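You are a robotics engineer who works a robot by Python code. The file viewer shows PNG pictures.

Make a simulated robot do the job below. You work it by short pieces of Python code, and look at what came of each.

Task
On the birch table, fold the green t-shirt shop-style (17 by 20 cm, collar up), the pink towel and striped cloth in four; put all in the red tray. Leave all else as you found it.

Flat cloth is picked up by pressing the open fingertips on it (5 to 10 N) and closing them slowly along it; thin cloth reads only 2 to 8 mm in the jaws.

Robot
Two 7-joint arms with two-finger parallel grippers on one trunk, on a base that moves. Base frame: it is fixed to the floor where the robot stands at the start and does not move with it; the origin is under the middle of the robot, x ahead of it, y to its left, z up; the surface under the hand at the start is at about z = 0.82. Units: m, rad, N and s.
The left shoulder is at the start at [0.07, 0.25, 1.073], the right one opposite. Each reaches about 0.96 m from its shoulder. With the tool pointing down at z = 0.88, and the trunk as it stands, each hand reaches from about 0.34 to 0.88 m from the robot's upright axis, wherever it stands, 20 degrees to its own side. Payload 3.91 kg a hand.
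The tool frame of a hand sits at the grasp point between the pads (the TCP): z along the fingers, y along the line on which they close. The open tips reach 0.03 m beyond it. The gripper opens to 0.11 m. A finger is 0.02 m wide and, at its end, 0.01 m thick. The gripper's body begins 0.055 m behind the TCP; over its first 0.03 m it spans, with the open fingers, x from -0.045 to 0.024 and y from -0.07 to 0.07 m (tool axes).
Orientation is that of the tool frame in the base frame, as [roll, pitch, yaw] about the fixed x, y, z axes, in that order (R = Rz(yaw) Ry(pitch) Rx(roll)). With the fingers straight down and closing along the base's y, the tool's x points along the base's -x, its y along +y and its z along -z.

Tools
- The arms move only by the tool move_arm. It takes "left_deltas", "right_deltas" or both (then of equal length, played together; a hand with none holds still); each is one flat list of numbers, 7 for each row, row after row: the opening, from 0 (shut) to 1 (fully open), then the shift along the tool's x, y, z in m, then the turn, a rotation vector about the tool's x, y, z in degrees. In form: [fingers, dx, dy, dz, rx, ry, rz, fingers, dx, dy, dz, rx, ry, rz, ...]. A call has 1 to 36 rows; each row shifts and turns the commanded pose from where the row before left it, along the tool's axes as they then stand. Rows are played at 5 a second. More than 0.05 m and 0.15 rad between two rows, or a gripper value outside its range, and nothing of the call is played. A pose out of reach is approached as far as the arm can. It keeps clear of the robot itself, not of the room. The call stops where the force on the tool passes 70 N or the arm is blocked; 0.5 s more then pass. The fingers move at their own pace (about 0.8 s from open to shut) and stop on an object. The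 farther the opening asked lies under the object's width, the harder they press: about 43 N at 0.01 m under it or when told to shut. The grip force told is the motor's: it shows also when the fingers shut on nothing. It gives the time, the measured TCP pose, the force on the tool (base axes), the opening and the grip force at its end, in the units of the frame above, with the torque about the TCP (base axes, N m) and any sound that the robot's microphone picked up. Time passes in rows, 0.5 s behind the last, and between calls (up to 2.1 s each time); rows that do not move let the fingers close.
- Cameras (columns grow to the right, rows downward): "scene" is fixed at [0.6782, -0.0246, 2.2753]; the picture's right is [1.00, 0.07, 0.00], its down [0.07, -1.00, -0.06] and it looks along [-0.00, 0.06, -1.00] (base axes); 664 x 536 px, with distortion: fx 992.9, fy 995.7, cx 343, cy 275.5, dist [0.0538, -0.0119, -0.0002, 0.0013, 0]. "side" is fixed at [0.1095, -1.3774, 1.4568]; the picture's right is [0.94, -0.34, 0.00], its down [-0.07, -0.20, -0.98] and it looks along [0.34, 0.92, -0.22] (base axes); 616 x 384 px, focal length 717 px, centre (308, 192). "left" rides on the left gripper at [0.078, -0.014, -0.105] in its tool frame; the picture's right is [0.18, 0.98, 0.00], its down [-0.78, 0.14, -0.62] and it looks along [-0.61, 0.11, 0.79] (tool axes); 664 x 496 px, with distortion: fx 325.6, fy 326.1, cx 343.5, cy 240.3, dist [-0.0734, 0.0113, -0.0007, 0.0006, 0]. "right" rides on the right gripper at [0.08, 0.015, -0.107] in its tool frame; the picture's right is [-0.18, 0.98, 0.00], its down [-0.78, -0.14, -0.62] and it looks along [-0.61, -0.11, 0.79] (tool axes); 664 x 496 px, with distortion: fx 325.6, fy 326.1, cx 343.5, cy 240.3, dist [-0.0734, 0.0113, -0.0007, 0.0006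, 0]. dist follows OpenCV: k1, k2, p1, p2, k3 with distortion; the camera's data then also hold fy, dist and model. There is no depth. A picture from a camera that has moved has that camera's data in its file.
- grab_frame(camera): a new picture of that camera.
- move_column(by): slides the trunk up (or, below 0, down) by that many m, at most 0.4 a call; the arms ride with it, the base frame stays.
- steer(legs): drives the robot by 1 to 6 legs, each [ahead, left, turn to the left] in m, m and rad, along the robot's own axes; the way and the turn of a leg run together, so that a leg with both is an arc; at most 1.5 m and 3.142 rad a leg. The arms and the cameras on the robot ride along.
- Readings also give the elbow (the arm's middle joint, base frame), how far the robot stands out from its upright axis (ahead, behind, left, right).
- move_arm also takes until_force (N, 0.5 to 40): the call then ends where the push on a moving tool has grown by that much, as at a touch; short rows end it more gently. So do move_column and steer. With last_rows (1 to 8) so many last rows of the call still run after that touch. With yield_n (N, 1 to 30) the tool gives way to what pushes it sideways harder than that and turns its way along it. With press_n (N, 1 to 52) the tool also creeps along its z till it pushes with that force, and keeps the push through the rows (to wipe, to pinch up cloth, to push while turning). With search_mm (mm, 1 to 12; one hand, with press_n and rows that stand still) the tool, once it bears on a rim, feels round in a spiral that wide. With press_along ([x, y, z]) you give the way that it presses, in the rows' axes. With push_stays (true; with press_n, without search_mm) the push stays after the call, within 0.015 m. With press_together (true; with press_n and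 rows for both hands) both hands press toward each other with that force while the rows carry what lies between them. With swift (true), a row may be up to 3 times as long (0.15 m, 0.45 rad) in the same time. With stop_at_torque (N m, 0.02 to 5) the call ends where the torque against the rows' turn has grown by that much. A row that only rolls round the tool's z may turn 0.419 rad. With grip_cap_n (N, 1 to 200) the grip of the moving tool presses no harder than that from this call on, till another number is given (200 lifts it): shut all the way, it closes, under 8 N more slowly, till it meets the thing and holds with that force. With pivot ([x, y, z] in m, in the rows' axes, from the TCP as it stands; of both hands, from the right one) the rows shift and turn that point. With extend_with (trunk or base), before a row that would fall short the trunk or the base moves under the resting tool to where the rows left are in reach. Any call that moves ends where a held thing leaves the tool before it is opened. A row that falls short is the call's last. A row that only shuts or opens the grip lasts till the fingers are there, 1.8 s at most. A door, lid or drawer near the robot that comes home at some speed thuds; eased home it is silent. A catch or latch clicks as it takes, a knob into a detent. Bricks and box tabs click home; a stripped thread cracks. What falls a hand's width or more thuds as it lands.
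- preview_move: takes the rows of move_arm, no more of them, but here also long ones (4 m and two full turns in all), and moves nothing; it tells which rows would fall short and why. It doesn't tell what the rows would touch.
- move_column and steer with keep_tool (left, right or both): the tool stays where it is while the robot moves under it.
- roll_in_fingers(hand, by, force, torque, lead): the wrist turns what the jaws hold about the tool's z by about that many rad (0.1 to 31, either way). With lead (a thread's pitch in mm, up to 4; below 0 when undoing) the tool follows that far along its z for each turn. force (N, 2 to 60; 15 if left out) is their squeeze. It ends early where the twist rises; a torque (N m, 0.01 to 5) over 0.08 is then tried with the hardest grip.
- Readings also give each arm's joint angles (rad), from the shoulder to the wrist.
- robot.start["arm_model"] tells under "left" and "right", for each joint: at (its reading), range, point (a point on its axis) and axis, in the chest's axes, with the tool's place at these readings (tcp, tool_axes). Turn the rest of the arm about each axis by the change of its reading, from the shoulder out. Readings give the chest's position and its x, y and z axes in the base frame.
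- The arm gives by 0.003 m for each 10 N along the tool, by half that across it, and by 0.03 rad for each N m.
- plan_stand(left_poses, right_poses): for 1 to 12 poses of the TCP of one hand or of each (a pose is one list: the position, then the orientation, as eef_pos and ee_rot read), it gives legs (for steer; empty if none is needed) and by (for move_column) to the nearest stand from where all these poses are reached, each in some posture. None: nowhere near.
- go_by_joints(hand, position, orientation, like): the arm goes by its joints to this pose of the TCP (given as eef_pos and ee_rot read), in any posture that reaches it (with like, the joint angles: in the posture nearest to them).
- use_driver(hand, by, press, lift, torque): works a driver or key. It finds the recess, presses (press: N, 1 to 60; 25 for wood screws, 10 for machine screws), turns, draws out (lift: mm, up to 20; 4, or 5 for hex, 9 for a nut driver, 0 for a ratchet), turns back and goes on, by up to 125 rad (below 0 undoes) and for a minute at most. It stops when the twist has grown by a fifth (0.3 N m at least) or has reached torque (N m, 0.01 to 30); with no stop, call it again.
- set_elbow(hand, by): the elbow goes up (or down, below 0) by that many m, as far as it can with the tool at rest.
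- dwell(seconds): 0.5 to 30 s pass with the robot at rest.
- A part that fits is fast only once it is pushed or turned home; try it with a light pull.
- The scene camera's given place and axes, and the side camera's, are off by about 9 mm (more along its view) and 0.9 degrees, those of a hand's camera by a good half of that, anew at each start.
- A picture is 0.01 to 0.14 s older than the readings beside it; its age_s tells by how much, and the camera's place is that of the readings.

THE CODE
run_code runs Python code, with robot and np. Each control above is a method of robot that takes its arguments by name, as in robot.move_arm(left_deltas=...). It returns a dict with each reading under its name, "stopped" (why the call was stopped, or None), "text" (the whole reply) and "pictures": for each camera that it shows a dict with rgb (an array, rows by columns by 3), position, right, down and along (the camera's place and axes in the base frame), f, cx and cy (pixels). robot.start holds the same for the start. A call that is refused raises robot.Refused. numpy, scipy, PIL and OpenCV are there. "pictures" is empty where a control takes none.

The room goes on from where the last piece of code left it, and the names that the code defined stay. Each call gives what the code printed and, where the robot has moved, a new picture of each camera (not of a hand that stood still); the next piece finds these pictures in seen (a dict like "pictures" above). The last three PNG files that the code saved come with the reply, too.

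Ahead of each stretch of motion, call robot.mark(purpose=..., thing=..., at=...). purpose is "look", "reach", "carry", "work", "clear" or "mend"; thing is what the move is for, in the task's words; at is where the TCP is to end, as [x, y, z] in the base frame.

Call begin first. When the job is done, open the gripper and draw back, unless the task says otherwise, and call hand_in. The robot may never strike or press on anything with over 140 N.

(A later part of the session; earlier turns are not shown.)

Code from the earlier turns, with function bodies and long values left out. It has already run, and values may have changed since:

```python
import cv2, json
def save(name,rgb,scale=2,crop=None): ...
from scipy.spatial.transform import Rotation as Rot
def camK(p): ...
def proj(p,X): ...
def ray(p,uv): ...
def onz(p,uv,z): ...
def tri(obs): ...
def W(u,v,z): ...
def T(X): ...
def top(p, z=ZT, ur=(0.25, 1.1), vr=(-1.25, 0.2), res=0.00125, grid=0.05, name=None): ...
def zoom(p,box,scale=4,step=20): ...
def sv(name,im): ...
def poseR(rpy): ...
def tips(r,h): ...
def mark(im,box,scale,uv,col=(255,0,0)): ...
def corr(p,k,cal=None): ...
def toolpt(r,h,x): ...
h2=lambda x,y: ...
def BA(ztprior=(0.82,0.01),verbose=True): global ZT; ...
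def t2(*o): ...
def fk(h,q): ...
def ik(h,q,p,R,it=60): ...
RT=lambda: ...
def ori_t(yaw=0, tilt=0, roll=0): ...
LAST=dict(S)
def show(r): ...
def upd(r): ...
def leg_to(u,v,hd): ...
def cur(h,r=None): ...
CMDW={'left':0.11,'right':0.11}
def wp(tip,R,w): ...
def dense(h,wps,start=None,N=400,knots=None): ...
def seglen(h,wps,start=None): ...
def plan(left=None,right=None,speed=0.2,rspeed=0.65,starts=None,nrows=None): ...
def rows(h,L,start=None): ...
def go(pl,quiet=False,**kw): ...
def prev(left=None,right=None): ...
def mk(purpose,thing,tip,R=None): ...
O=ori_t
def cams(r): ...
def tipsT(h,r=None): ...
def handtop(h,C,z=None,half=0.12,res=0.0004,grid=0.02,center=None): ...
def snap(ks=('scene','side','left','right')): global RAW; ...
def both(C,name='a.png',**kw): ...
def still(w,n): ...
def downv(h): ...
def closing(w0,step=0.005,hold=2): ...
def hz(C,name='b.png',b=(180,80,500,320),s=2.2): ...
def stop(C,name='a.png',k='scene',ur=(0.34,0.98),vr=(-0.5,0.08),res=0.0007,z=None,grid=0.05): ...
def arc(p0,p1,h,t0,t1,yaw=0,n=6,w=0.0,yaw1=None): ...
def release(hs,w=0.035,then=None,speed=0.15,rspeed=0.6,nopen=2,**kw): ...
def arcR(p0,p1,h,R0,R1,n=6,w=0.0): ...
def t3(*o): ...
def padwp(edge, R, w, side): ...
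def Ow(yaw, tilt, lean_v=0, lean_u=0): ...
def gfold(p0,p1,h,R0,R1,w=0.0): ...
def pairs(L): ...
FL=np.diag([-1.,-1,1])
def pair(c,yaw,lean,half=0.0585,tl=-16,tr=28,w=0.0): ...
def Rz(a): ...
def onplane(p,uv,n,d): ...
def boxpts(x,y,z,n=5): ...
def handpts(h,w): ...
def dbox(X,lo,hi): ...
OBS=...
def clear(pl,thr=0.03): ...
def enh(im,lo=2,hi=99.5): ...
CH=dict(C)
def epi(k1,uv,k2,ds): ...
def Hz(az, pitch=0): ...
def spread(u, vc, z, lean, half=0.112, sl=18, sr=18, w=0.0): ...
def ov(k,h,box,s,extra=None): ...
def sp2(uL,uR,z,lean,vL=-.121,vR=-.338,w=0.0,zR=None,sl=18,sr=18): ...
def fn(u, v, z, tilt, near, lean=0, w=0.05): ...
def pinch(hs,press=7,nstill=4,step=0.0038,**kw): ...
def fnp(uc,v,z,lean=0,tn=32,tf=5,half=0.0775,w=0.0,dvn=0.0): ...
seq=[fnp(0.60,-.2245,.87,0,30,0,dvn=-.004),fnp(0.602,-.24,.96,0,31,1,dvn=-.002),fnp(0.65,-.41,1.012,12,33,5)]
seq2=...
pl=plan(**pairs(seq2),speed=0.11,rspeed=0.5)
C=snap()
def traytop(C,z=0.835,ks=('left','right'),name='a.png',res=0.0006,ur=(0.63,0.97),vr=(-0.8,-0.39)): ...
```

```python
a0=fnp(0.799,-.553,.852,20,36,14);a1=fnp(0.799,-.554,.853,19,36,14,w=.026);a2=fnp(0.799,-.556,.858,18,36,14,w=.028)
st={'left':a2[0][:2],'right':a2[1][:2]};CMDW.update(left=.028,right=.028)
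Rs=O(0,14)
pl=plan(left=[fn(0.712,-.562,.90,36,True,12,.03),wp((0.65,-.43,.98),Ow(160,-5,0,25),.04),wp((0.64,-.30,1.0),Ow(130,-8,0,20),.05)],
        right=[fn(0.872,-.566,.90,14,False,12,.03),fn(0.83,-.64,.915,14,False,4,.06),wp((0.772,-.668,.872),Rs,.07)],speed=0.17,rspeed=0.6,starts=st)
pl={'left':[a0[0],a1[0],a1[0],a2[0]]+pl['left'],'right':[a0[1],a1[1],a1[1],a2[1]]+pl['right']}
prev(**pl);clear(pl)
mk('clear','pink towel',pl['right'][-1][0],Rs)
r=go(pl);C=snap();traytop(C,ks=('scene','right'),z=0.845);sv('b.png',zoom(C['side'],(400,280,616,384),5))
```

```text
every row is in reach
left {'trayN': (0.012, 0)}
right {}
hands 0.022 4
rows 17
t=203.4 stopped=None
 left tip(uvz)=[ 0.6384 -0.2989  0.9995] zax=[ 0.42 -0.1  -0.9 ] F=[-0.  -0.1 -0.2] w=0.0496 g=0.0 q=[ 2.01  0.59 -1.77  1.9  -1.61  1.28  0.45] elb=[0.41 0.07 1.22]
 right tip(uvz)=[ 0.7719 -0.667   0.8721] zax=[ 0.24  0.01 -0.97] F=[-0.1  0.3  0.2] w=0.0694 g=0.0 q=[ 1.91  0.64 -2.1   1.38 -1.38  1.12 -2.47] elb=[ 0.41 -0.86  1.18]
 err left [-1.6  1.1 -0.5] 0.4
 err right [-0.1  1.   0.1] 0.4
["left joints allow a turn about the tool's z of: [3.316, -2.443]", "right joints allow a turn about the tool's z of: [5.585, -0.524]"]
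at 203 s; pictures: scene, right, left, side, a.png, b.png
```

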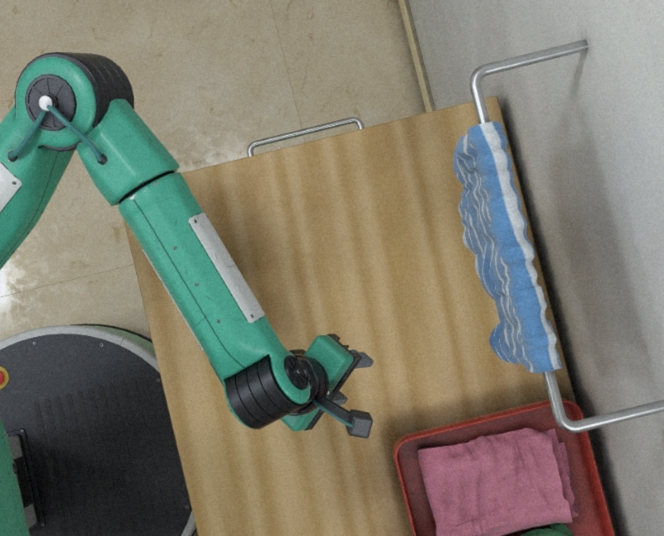

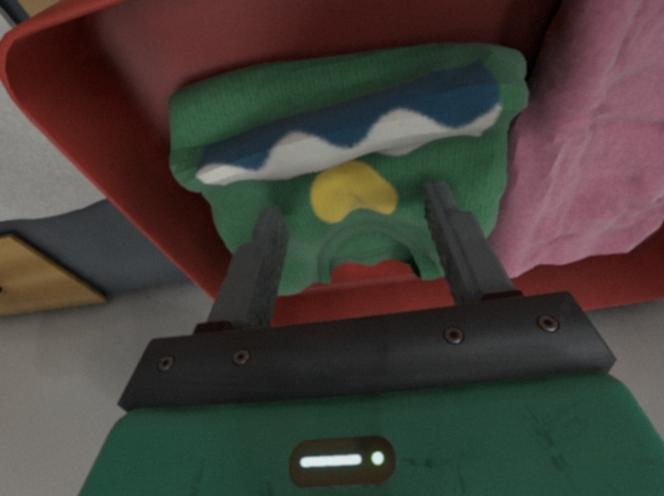

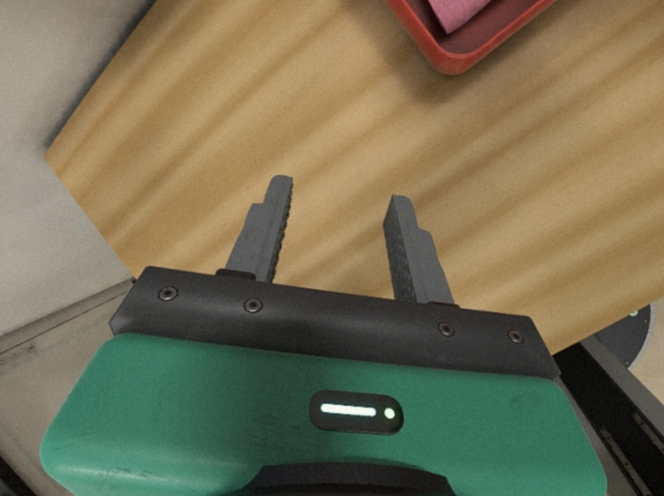

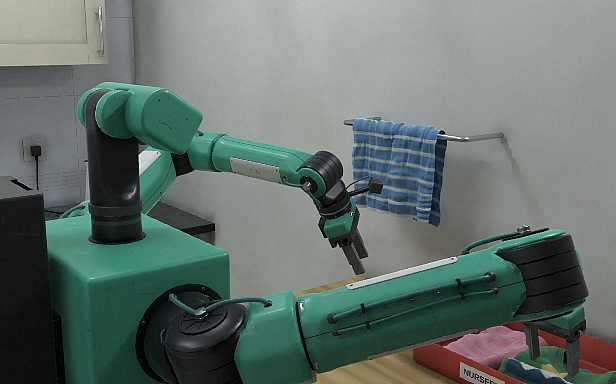

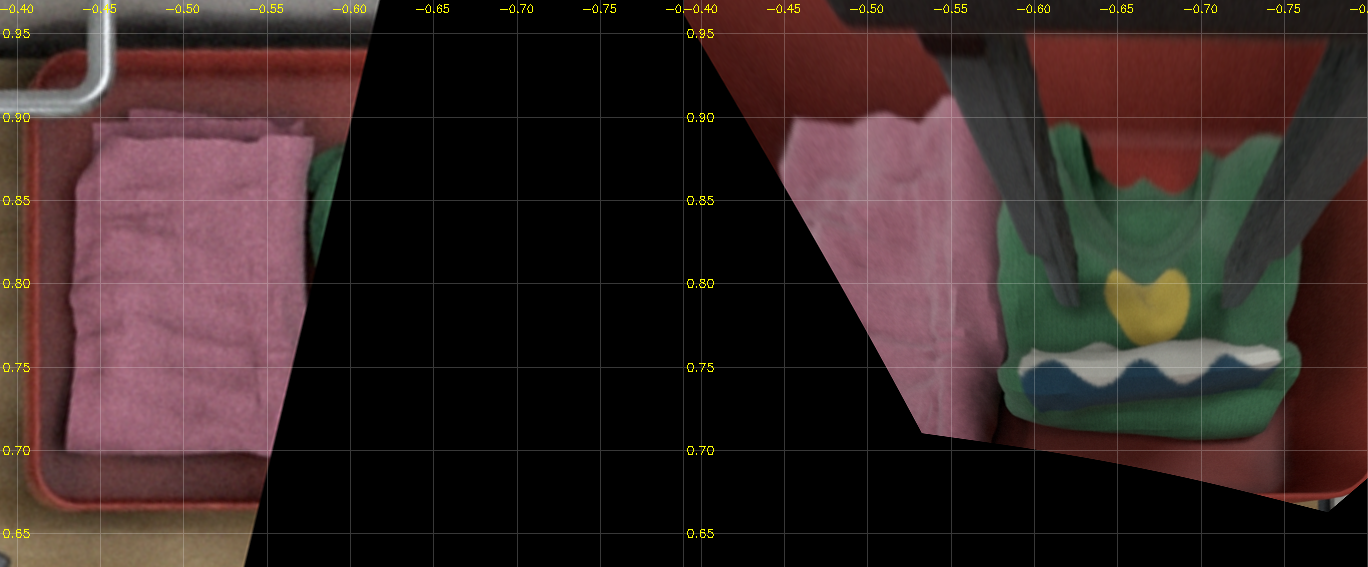

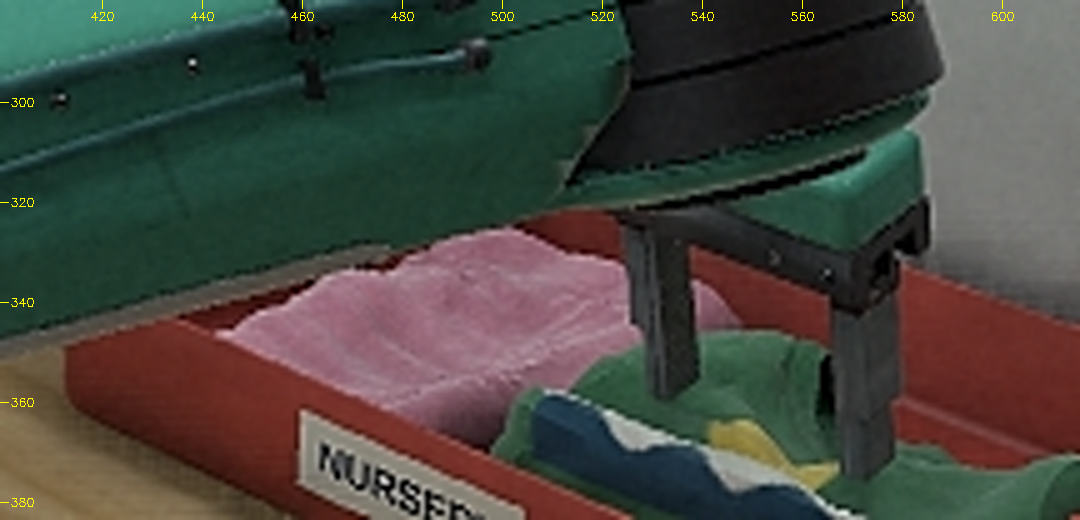

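```python
print('near-left top corner',t3(('scene',[419.5,449]),('side',[443,346]),('left',[447,33])))
print('far-left top',t3(('scene',[524,427]),('side',[500,326])))
sv('a.png',enh(zoom(C['scene'],(400,405,600,536),6)))
sv('b.png',np.hstack([enh(zoom(C['left'],(380,0,560,90),4)),cv2.resize(enh(zoom(C['right'],(484,0,664,300),2)),(216,360))]))
```

```text
near-left top corner (array([ 0.71  , -0.4371,  0.839 ]), array([0.0096, 0.0199, 0.0104]))
far-left top (array([ 0.8699, -0.4509,  0.846 ]), array([0.022, 0.022]))
at 203 s; pictures: a.png, b.png
```

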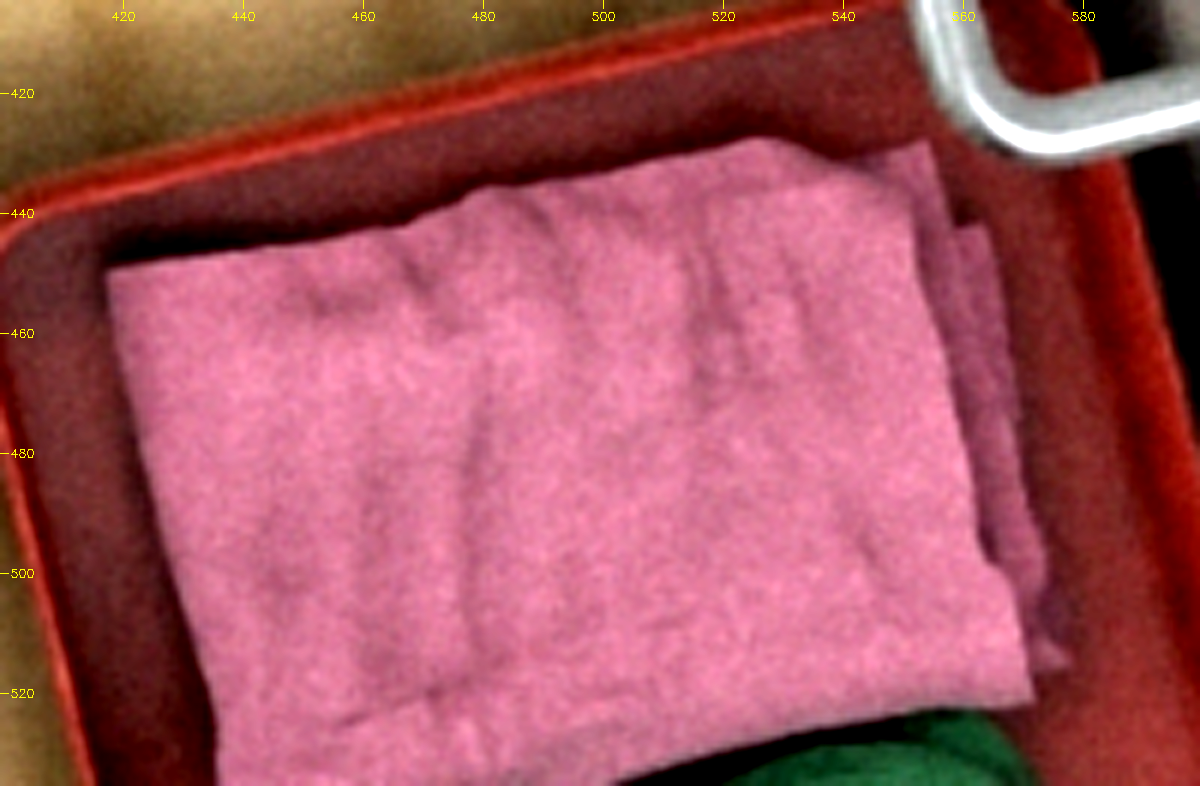

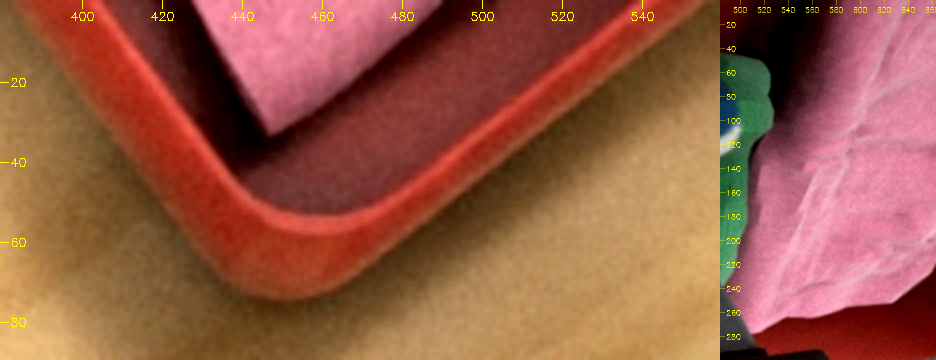

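```python
pl=plan(right=[wp((0.760,-.668,.864),Rs,.07),wp((0.740,-.672,.858),Rs,.07),wp((0.722,-.675,.850),Rs,.07),wp((0.718,-.675,.875),Rs,.07),wp((0.76,-.64,.93),O(0,12),.05)],speed=0.07)
clear(pl)
mk('work','green t-shirt',(0.722,-.675,.85),Rs)
r=go(pl);C=snap();traytop(C,ks=('scene','right'),z=0.85);sv('b.png',zoom(C['side'],(400,280,616,384),5))
```

```text
right {}
rows 14
t=206.5 stopped=None
 left tip(uvz)=[ 0.6386 -0.2993  0.9996] zax=[ 0.42 -0.1  -0.9 ] F=[-0.1  0.   0. ] w=0.0496 g=0.0 q=[ 2.01  0.59 -1.77  1.9  -1.61  1.28  0.45] elb=[0.41 0.07 1.22]
 right tip(uvz)=[ 0.7592 -0.6399  0.9298] zax=[ 0.21 -0.   -0.98] F=[-0.5  0.3  0.2] w=0.0515 g=0.0 q=[ 1.99  0.61 -2.06  1.39 -1.33  1.24 -2.45] elb=[ 0.41 -0.85  1.2 ]
 err right [-0.8  0.1 -0.2] 0.1
["right joints allow a turn about the tool's z of: [5.585, -0.524]"]
at 207 s; pictures: scene, right, side, a.png, b.png
```

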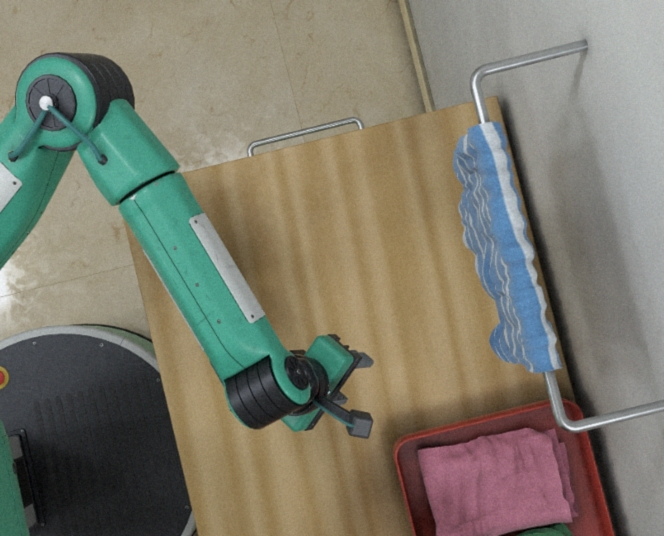

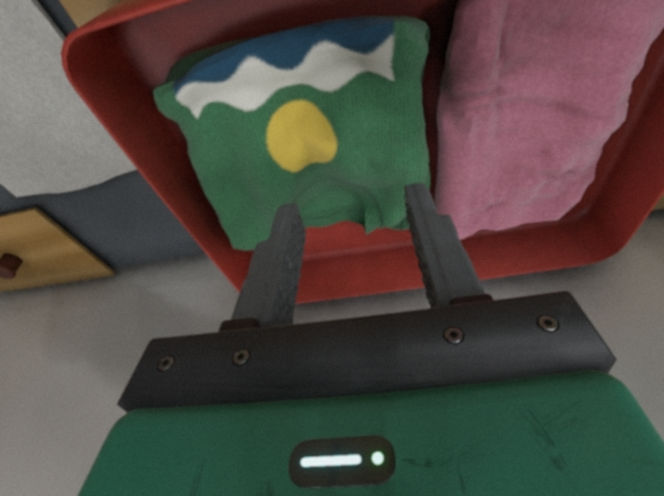

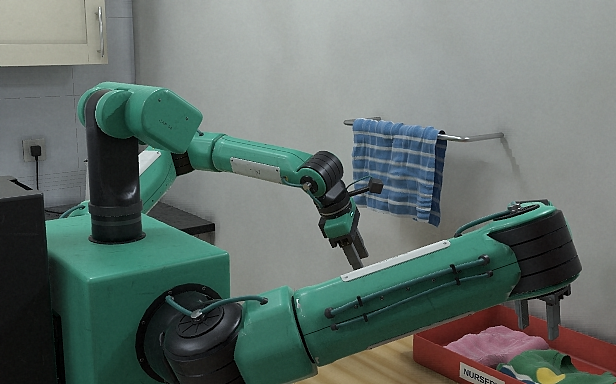

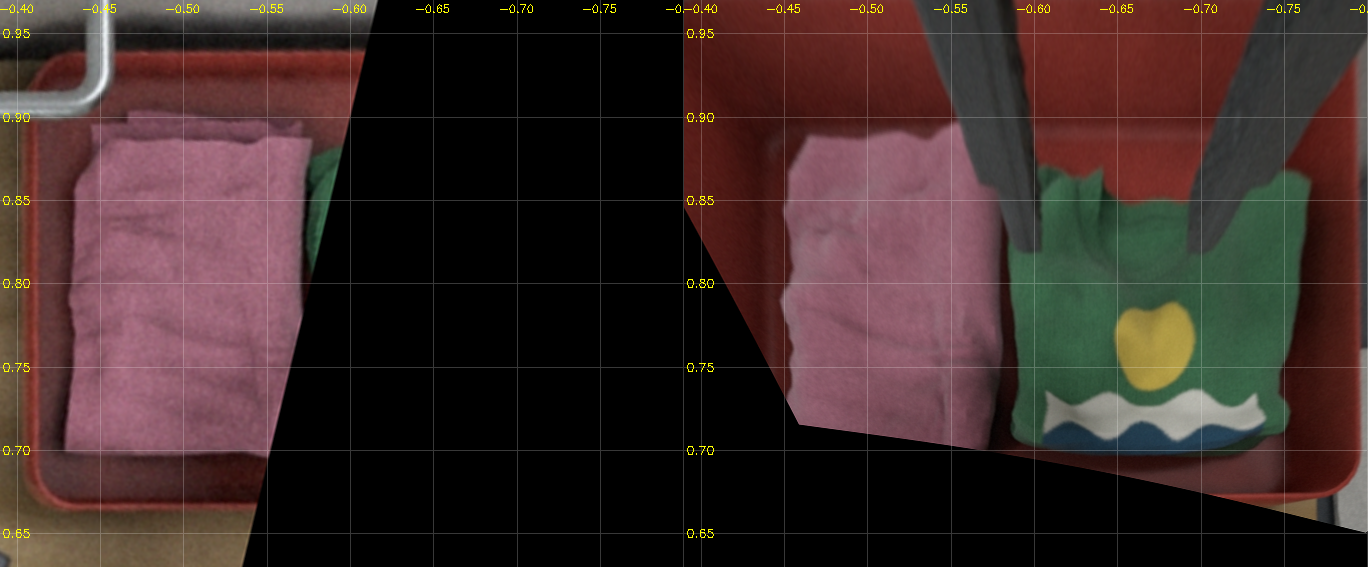

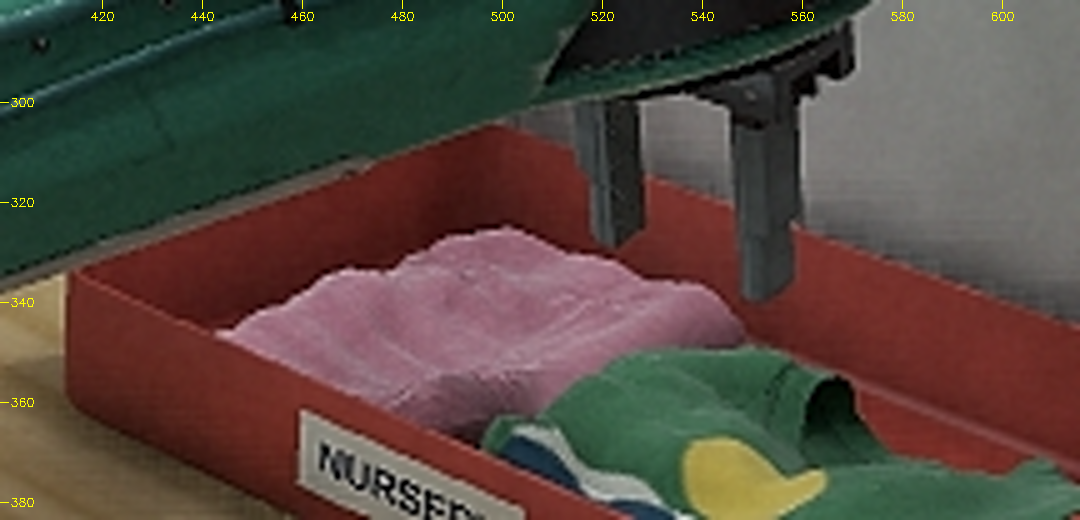

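```python
C=snap()
import inspect
from PIL import Image
Image.fromarray(C['scene']['rgb']).resize((1328,1072)).save('a_scene.png')
Image.fromarray(C['side']['rgb']).resize((1232,768)).save('a_side.png')
print(cur('left'),cur('right'))
```

```text
ori_t (yaw=0, tilt=0, roll=0)
(array([ 0.6386, -0.2993,  0.9996]), array([[ 0.5551, -0.7154,  0.4243],
       [-0.7552, -0.6473, -0.1032],
       [ 0.3485, -0.2632, -0.8996]])) (array([ 0.7592, -0.6399,  0.9298]), array([[-0.9778,  0.0007,  0.2094],
       [ 0.0003,  1.    , -0.0017],
       [-0.2094, -0.0016, -0.9778]]))
at 207 s; pictures: a_scene.png, a_side.png
```

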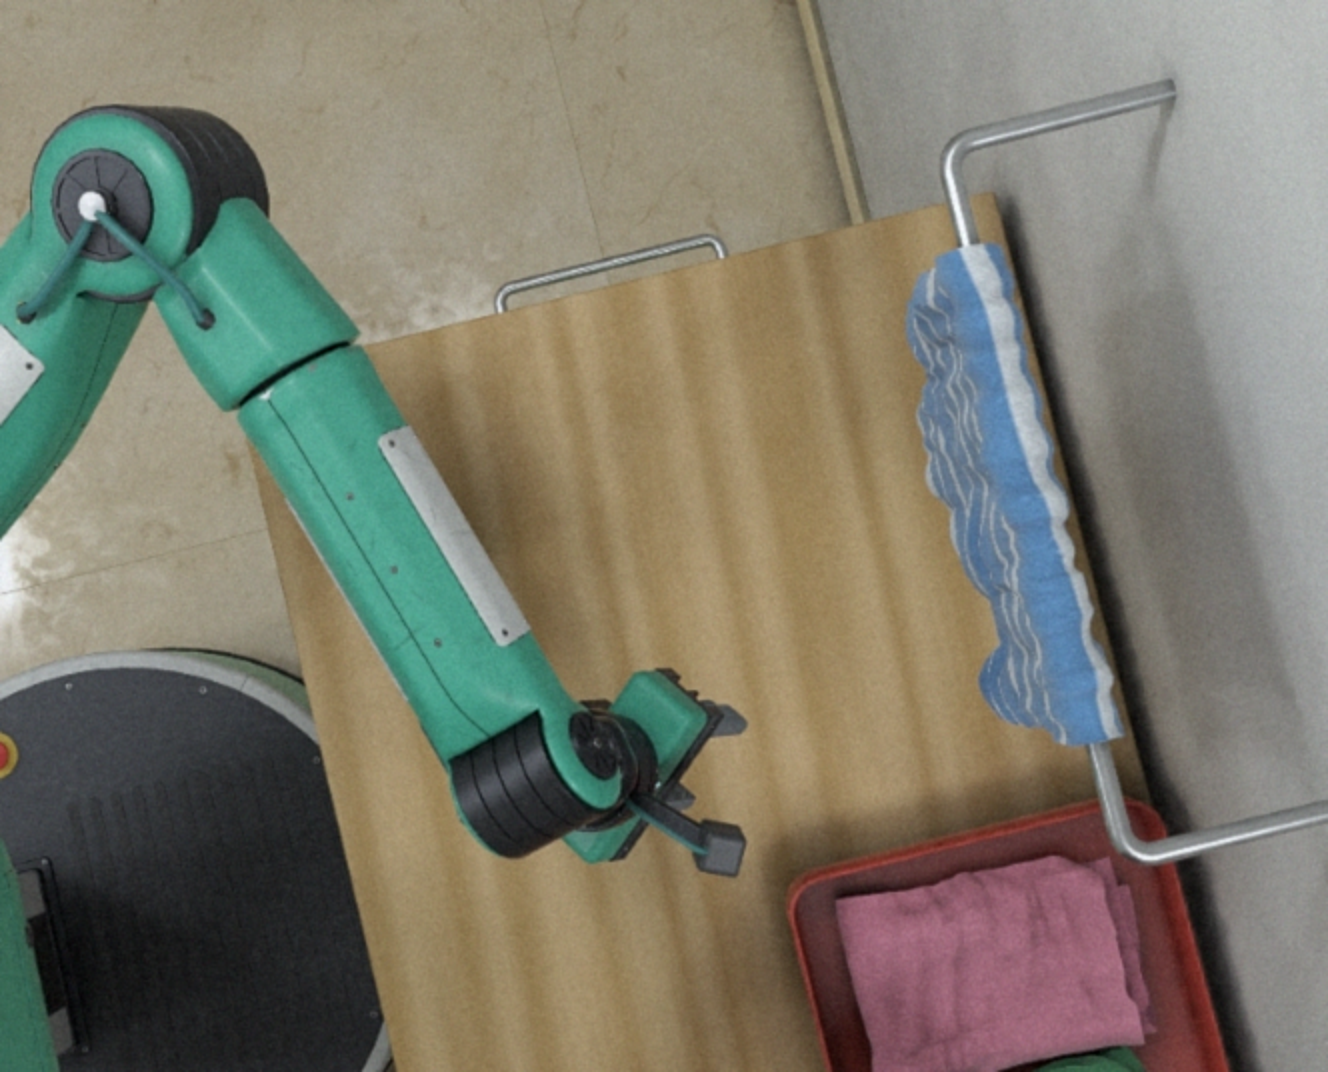

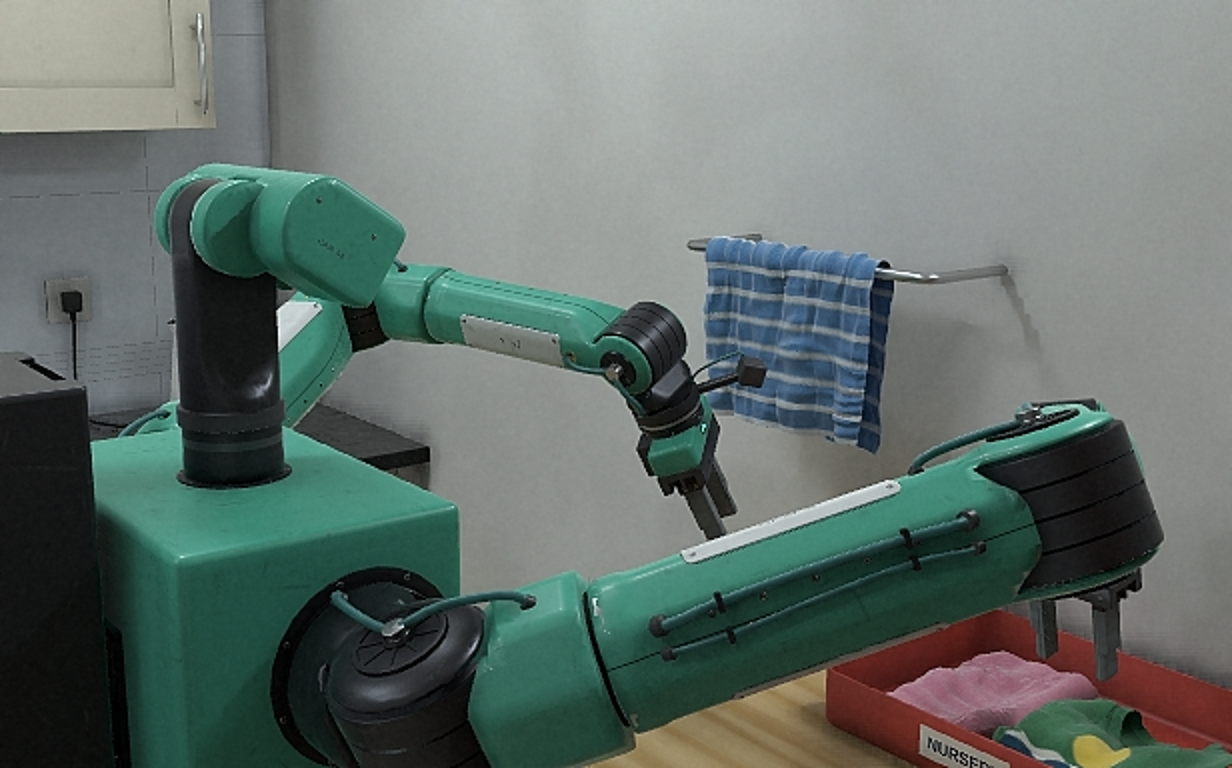

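```python
Image.fromarray(C['left']['rgb']).resize((1328,992),Image.LANCZOS).save('a_l.png')
Image.fromarray(C['right']['rgb']).resize((1328,992),Image.LANCZOS).save('a_r.png')
stop(C,name='a.png',ur=(0.63,0.97),vr=(-0.65,-0.37),res=0.0004,z=0.84)
```

```text
at 207 s; pictures: a_l.png, a_r.png, a.png
```

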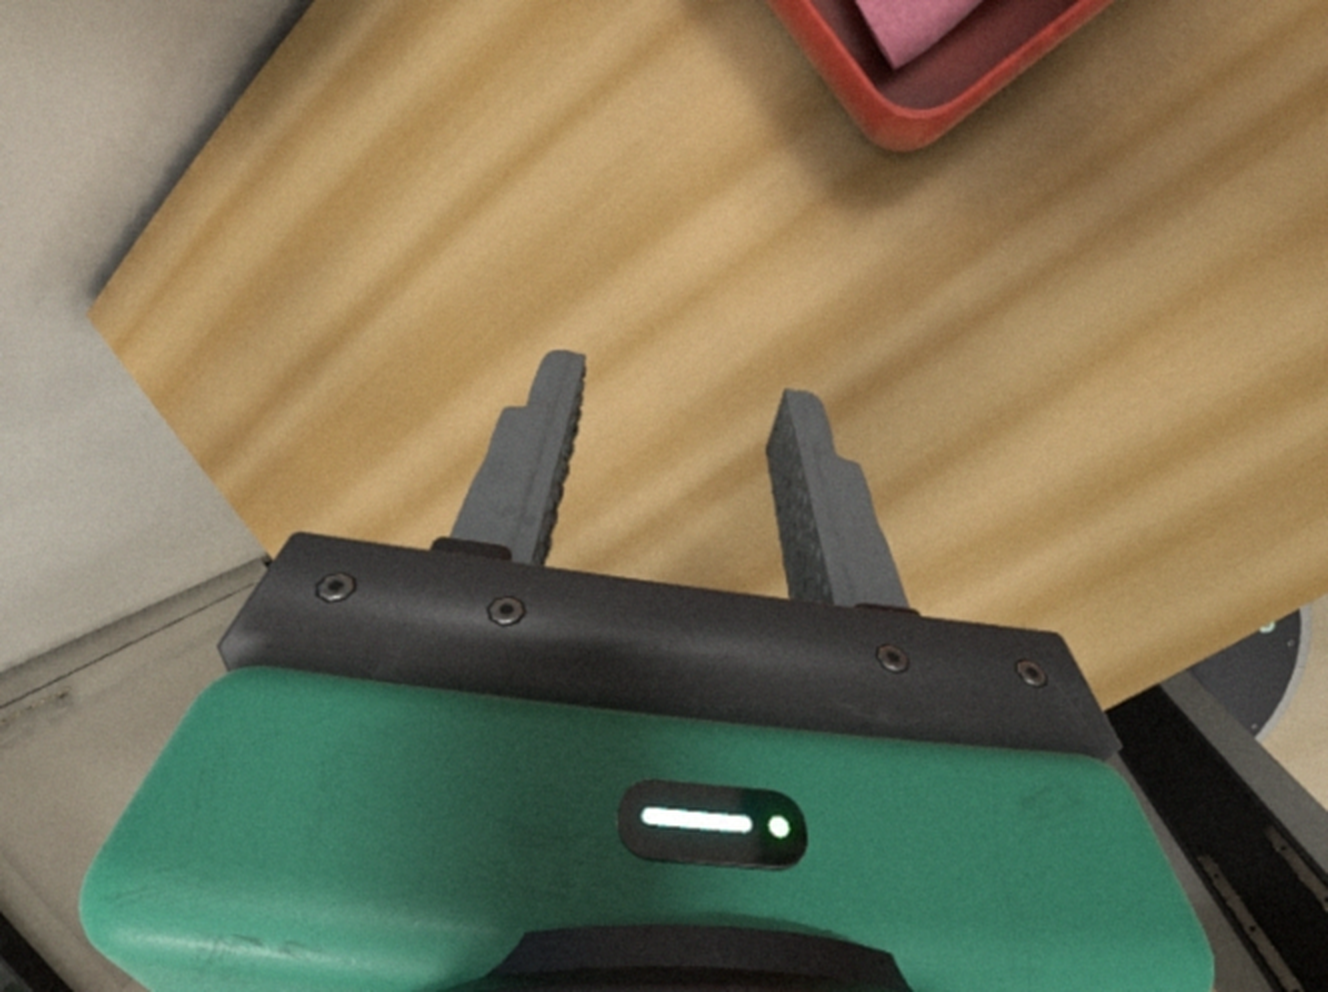

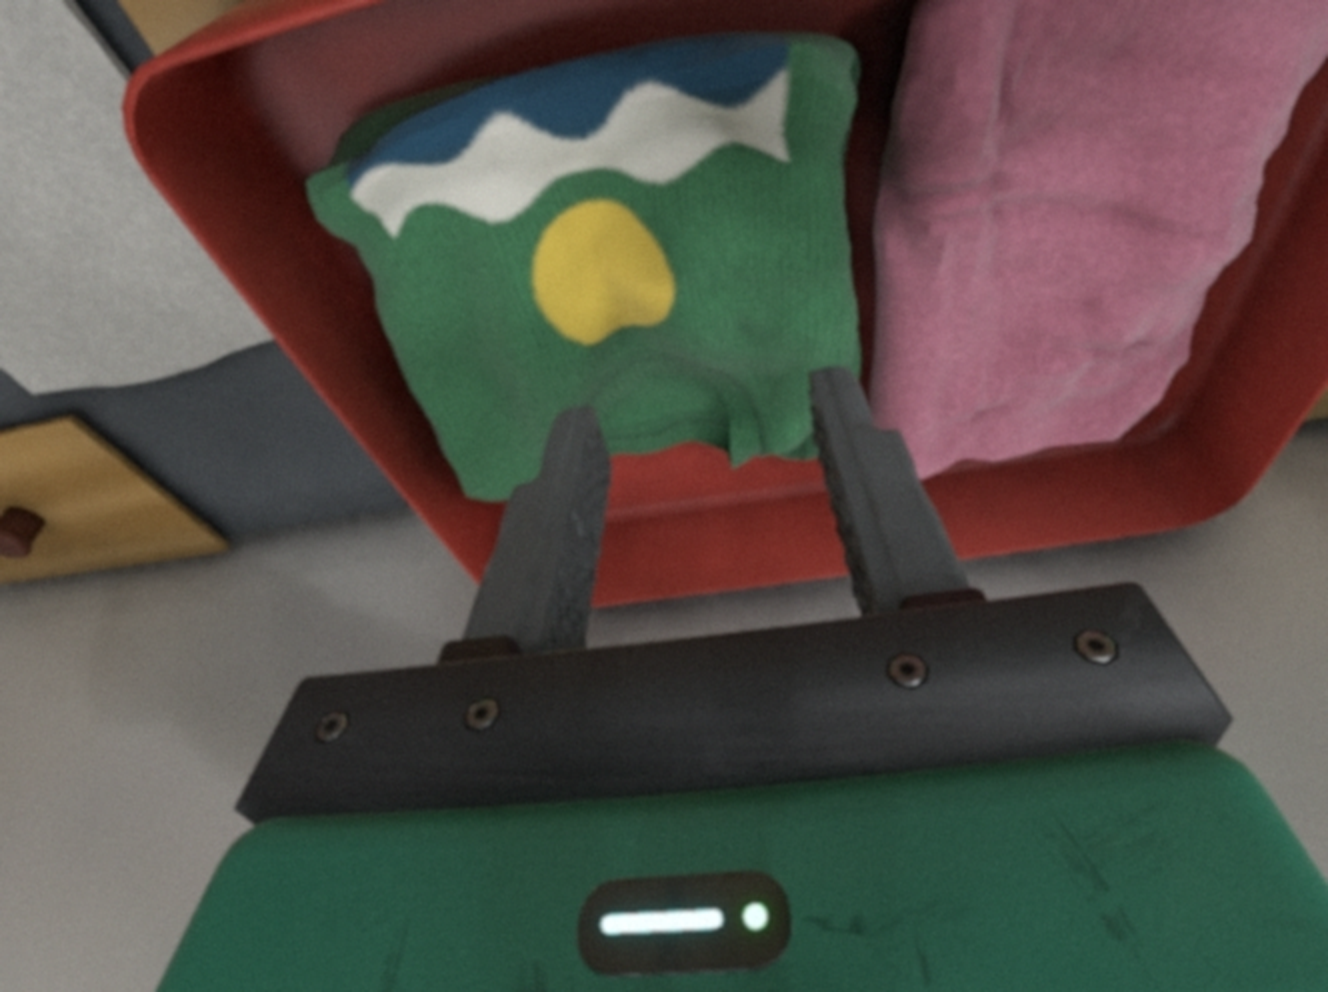

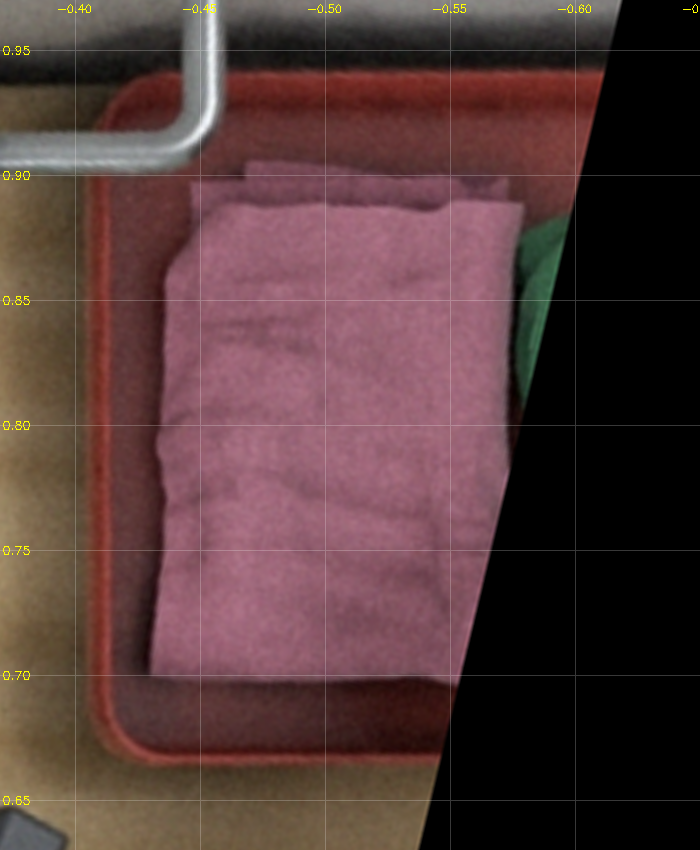

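```python
traytop(C,z=0.84,ks=('right',),name='a.png',res=0.0004)
for px in [(915,2),(905,80),(885,160),(876,220),(876,300),(870,400),(918,472),(858,70),(846,130),(848,230),(858,310),(860,365)]:
    print(px,[np.round(T(onz(C['right'],(px[0]/2-0.25,px[1]/2-0.25),z)),3) if False else np.round(onz(C['right'],(px[0]/2-0.25,px[1]/2-0.25),z),3) for z in (0.833,0.845)])
print(OBS)
print(LAST['text'])
```

```text
(915, 2) [array([[ 0.844, -0.325,  0.833]]), array([[ 0.842, -0.33 ,  0.845]])]
(905, 80) [array([[ 0.864, -0.321,  0.833]]), array([[ 0.86 , -0.325,  0.845]])]
(885, 160) [array([[ 0.888, -0.319,  0.833]]), array([[ 0.883, -0.323,  0.845]])]
(876, 220) [array([[ 0.908, -0.314,  0.833]]), array([[ 0.903, -0.319,  0.845]])]
(876, 300) [array([[ 0.94 , -0.303,  0.833]]), array([[ 0.933, -0.309,  0.845]])]
(870, 400) [array([[ 0.991, -0.288,  0.833]]), array([[ 0.981, -0.294,  0.845]])]
(918, 472) [array([[ 1.036, -0.246,  0.833]]), array([[ 1.023, -0.255,  0.845]])]
(858, 70) [array([[ 0.863, -0.336,  0.833]]), array([[ 0.86 , -0.34 ,  0.845]])]
(846, 130) [array([[ 0.88 , -0.334,  0.833]]), array([[ 0.876, -0.338,  0.845]])]
(848, 230) [array([[ 0.913, -0.323,  0.833]]), array([[ 0.907, -0.328,  0.845]])]
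(858, 310) [array([[ 0.946, -0.309,  0.833]]), array([[ 0.938, -0.314,  0.845]])]
(860, 365) [array([[ 0.972, -0.299,  0.833]]), array([[ 0.963, -0.305,  0.845]])]
{'trayN': ((0.664, -0.776, 0.8), (0.669, -0.408, 0.878)), 'trayF': ((0.93, -0.776, 0.8), (0.936, -0.408, 0.878)), 'trayL': ((0.664, -0.413, 0.8), (0.936, -0.408, 0.878)), 'trayR': ((0.664, -0.776, 0.8), (0.936, -0.771, 0.878)), 'wall': ((0.948, -2, 0), (2, 2, 3)), 'rail': ((0.83, -0.395, 1.238), (0.847, 0.0, 1.254)), 'brR': ((0.83, -0.395, 1.238), (0.95, -0.378, 1.254)), 'brL': ((0.83, -0.02, 1.238), (0.95, -0.003, 1.254))}
clock: 206.5
left_eef_pos: [0.6863, -0.0919, 1.0266]
left_ee_rot: [-2.857, -0.356, -0.628]
left_contact_force: [-0.1, 0.0, 0.0]
left_moment: [0.02, 0.0, 0.0]
left_width: 0.0496
left_gripper_force: 0.0
left_joint angles: [2.012, 0.592, -1.77, 1.901, -1.614, 1.283, 0.454]
left_elbow: [0.371, 0.193, 1.216]
right_eef_pos: [0.9118, -0.3806, 0.9591]
right_ee_rot: [-3.14, 0.211, -2.833]
right_contact_force: [-0.6, 0.1, 0.2]
right_moment: [0.01, -0.07, -0.01]
right_width: 0.0515
right_gripper_force: 0.0
right_joint angles: [1.988, 0.607, -2.061, 1.391, -1.33, 1.239, -2.447]
right_elbow: [0.6461, -0.6851, 1.2019]
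right joints allow a turn about the tool's z of: [5.585, -0.524]
trunk travel left (down, up): [-0.508, 0.432]
robot x, y, heading: [0.1425, -0.3537, 0.307]
stands out: [0.76, 0.29, 0.53, 0.55]
chest position: [0.1464, -0.355, 1.073]
chest axes: [[0.9547, 0.2974, -0.0044], [-0.2974, 0.9547, 0.0003], [0.0043, 0.001, 1.0]]
at 207 s; pictures: a.png
```

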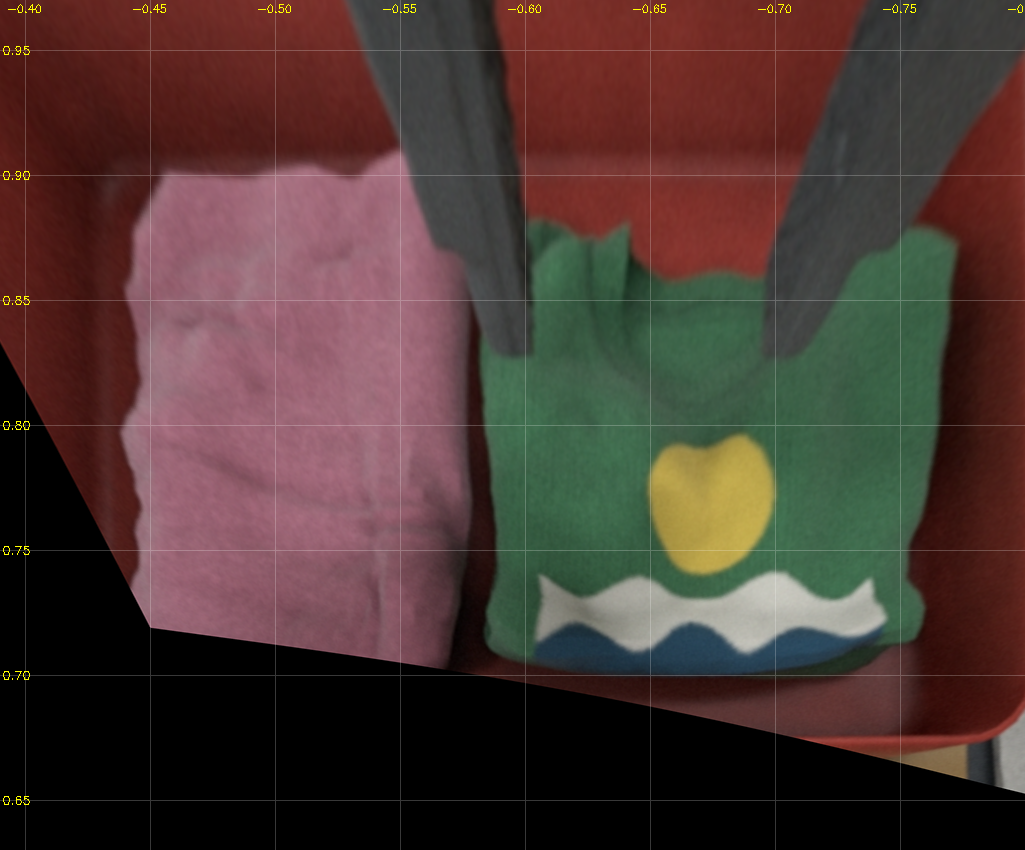

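```python
uc,hf=0.7915,0.069
def tp(v,z,lean,w,dvn=0.0,tn=36,tf=14): return fnp(uc,v,z,lean,tn,tf,hf,w,dvn)
a1=(wp((0.675,-0.44,0.985),Ow(0,28,4)@FL@Rot.from_euler('z',18,degrees=True).as_matrix(),0.04), wp((0.83,-0.585,0.925),Ow(0,13,4),0.04))
seq=[a1,tp(-0.559,0.878,8,0.032,0.002)]
print(np.round(a1[0][1],2), np.degrees(Rot.from_matrix(cur('left')[1].T@a1[0][1]).magnitude()),np.degrees(Rot.from_matrix(seq[1][0][1].T@a1[0][1]).magnitude()))
pl=plan(**pairs(seq),speed=0.2);clear(pl,0.04);prev(**pl)
full=seq+[tp(-0.559,0.832,8,0.032),tp(-0.572,0.834,8,0.0),tp(-0.565,0.98,0,0.0),tp(-0.55,0.93,-8,0.0),tp(-0.50,0.87,-15,0.0),tp(-0.468,0.846,-16,0.0)]
pl2=plan(**pairs(full),speed=0.3,rspeed=0.7);print(len(pl2['left']));clear(pl2,0.04);prev(**pl2)
```

```text
[[ 0.84 -0.27  0.47]
 [-0.34 -0.94  0.06]
 [ 0.42 -0.21 -0.88]] 31.03366837725858 18.08264589488756
left {'trayN': (0.031, 9)}
right {}
hands 0.013 9
every row is in reach
15
left {'trayN': (0.011, 14), 'trayL': (0.015, 14)}
right {'trayL': (0.024, 14)}
hands 0.012 7
every row is in reach
at 207 s; pictures: scene, side
```

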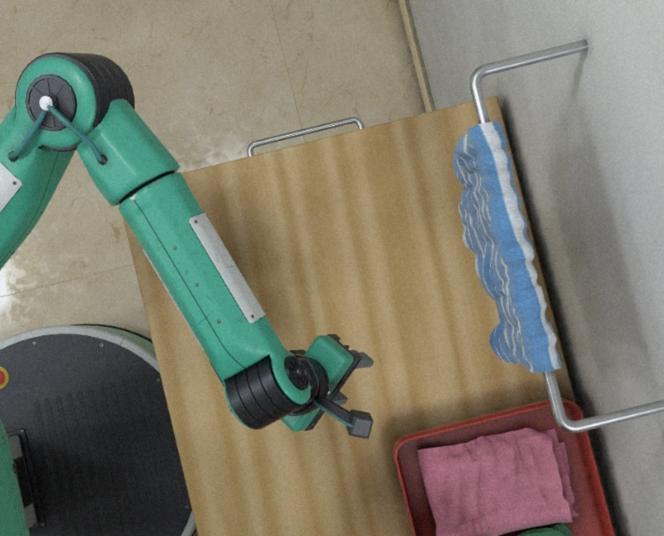

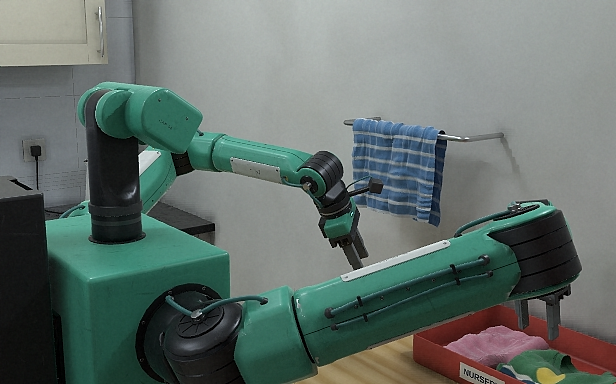

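```python
uc,hf=0.794,0.073
def tp(v,z,lean,w,dvn=0.0,tn=36,tf=12.5): return fnp(uc,v,z,lean,tn,tf,hf,w,dvn)
a1=(wp((0.672,-0.44,0.975),Ow(0,28,4)@FL@Rot.from_euler('z',18,degrees=True).as_matrix(),0.04), wp((0.835,-0.588,0.92),Ow(0,12,4),0.04))
seq=[a1,tp(-0.559,0.872,8,0.032,0.002)]
pl=plan(**pairs(seq),speed=0.2);clear(pl,0.04)
mk('mend','pink towel',seq[-1][1][0],seq[-1][1][1])
go(pl)
C=snap()
Image.fromarray(C['left']['rgb']).resize((1328,992),Image.LANCZOS).save('a_l.png')
Image.fromarray(C['right']['rgb']).resize((1328,992),Image.LANCZOS).save('a_r.png')
traytop(C,z=0.838,ks=('left','right'),name='a.png',res=0.0005)
```

```text
left {'trayN': (0.027, 9)}
right {}
hands 0.016 9
rows 10
t=209.4 stopped=None
 left tip(uvz)=[ 0.7217 -0.5582  0.8752] zax=[ 0.59  0.11 -0.8 ] F=[-0.1 -0.1  0. ] w=0.0326 g=0.1 q=[ 1.8  -0.22 -1.94  1.18 -1.86  1.3   1.46] elb=[ 0.48 -0.24  1.15]
 right tip(uvz)=[ 0.8678 -0.5595  0.8723] zax=[ 0.21  0.13 -0.97] F=[-0.4  0.   0.1] w=0.0323 g=0.1 q=[ 1.74  0.3  -1.95  0.82 -1.21  1.19 -2.67] elb=[ 0.48 -0.74  1.13]
 err left [ 0.7 -1.2  0.2] 0.1
 err right [ 0.8 -0.5  0.3] 0.4
["left joints allow a turn about the tool's z of: [4.363, -1.571]", "right joints allow a turn about the tool's z of: [5.76, -0.349]"]
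at 209 s; pictures: scene, right, left, side, a_l.png, a_r.png, a.png
```

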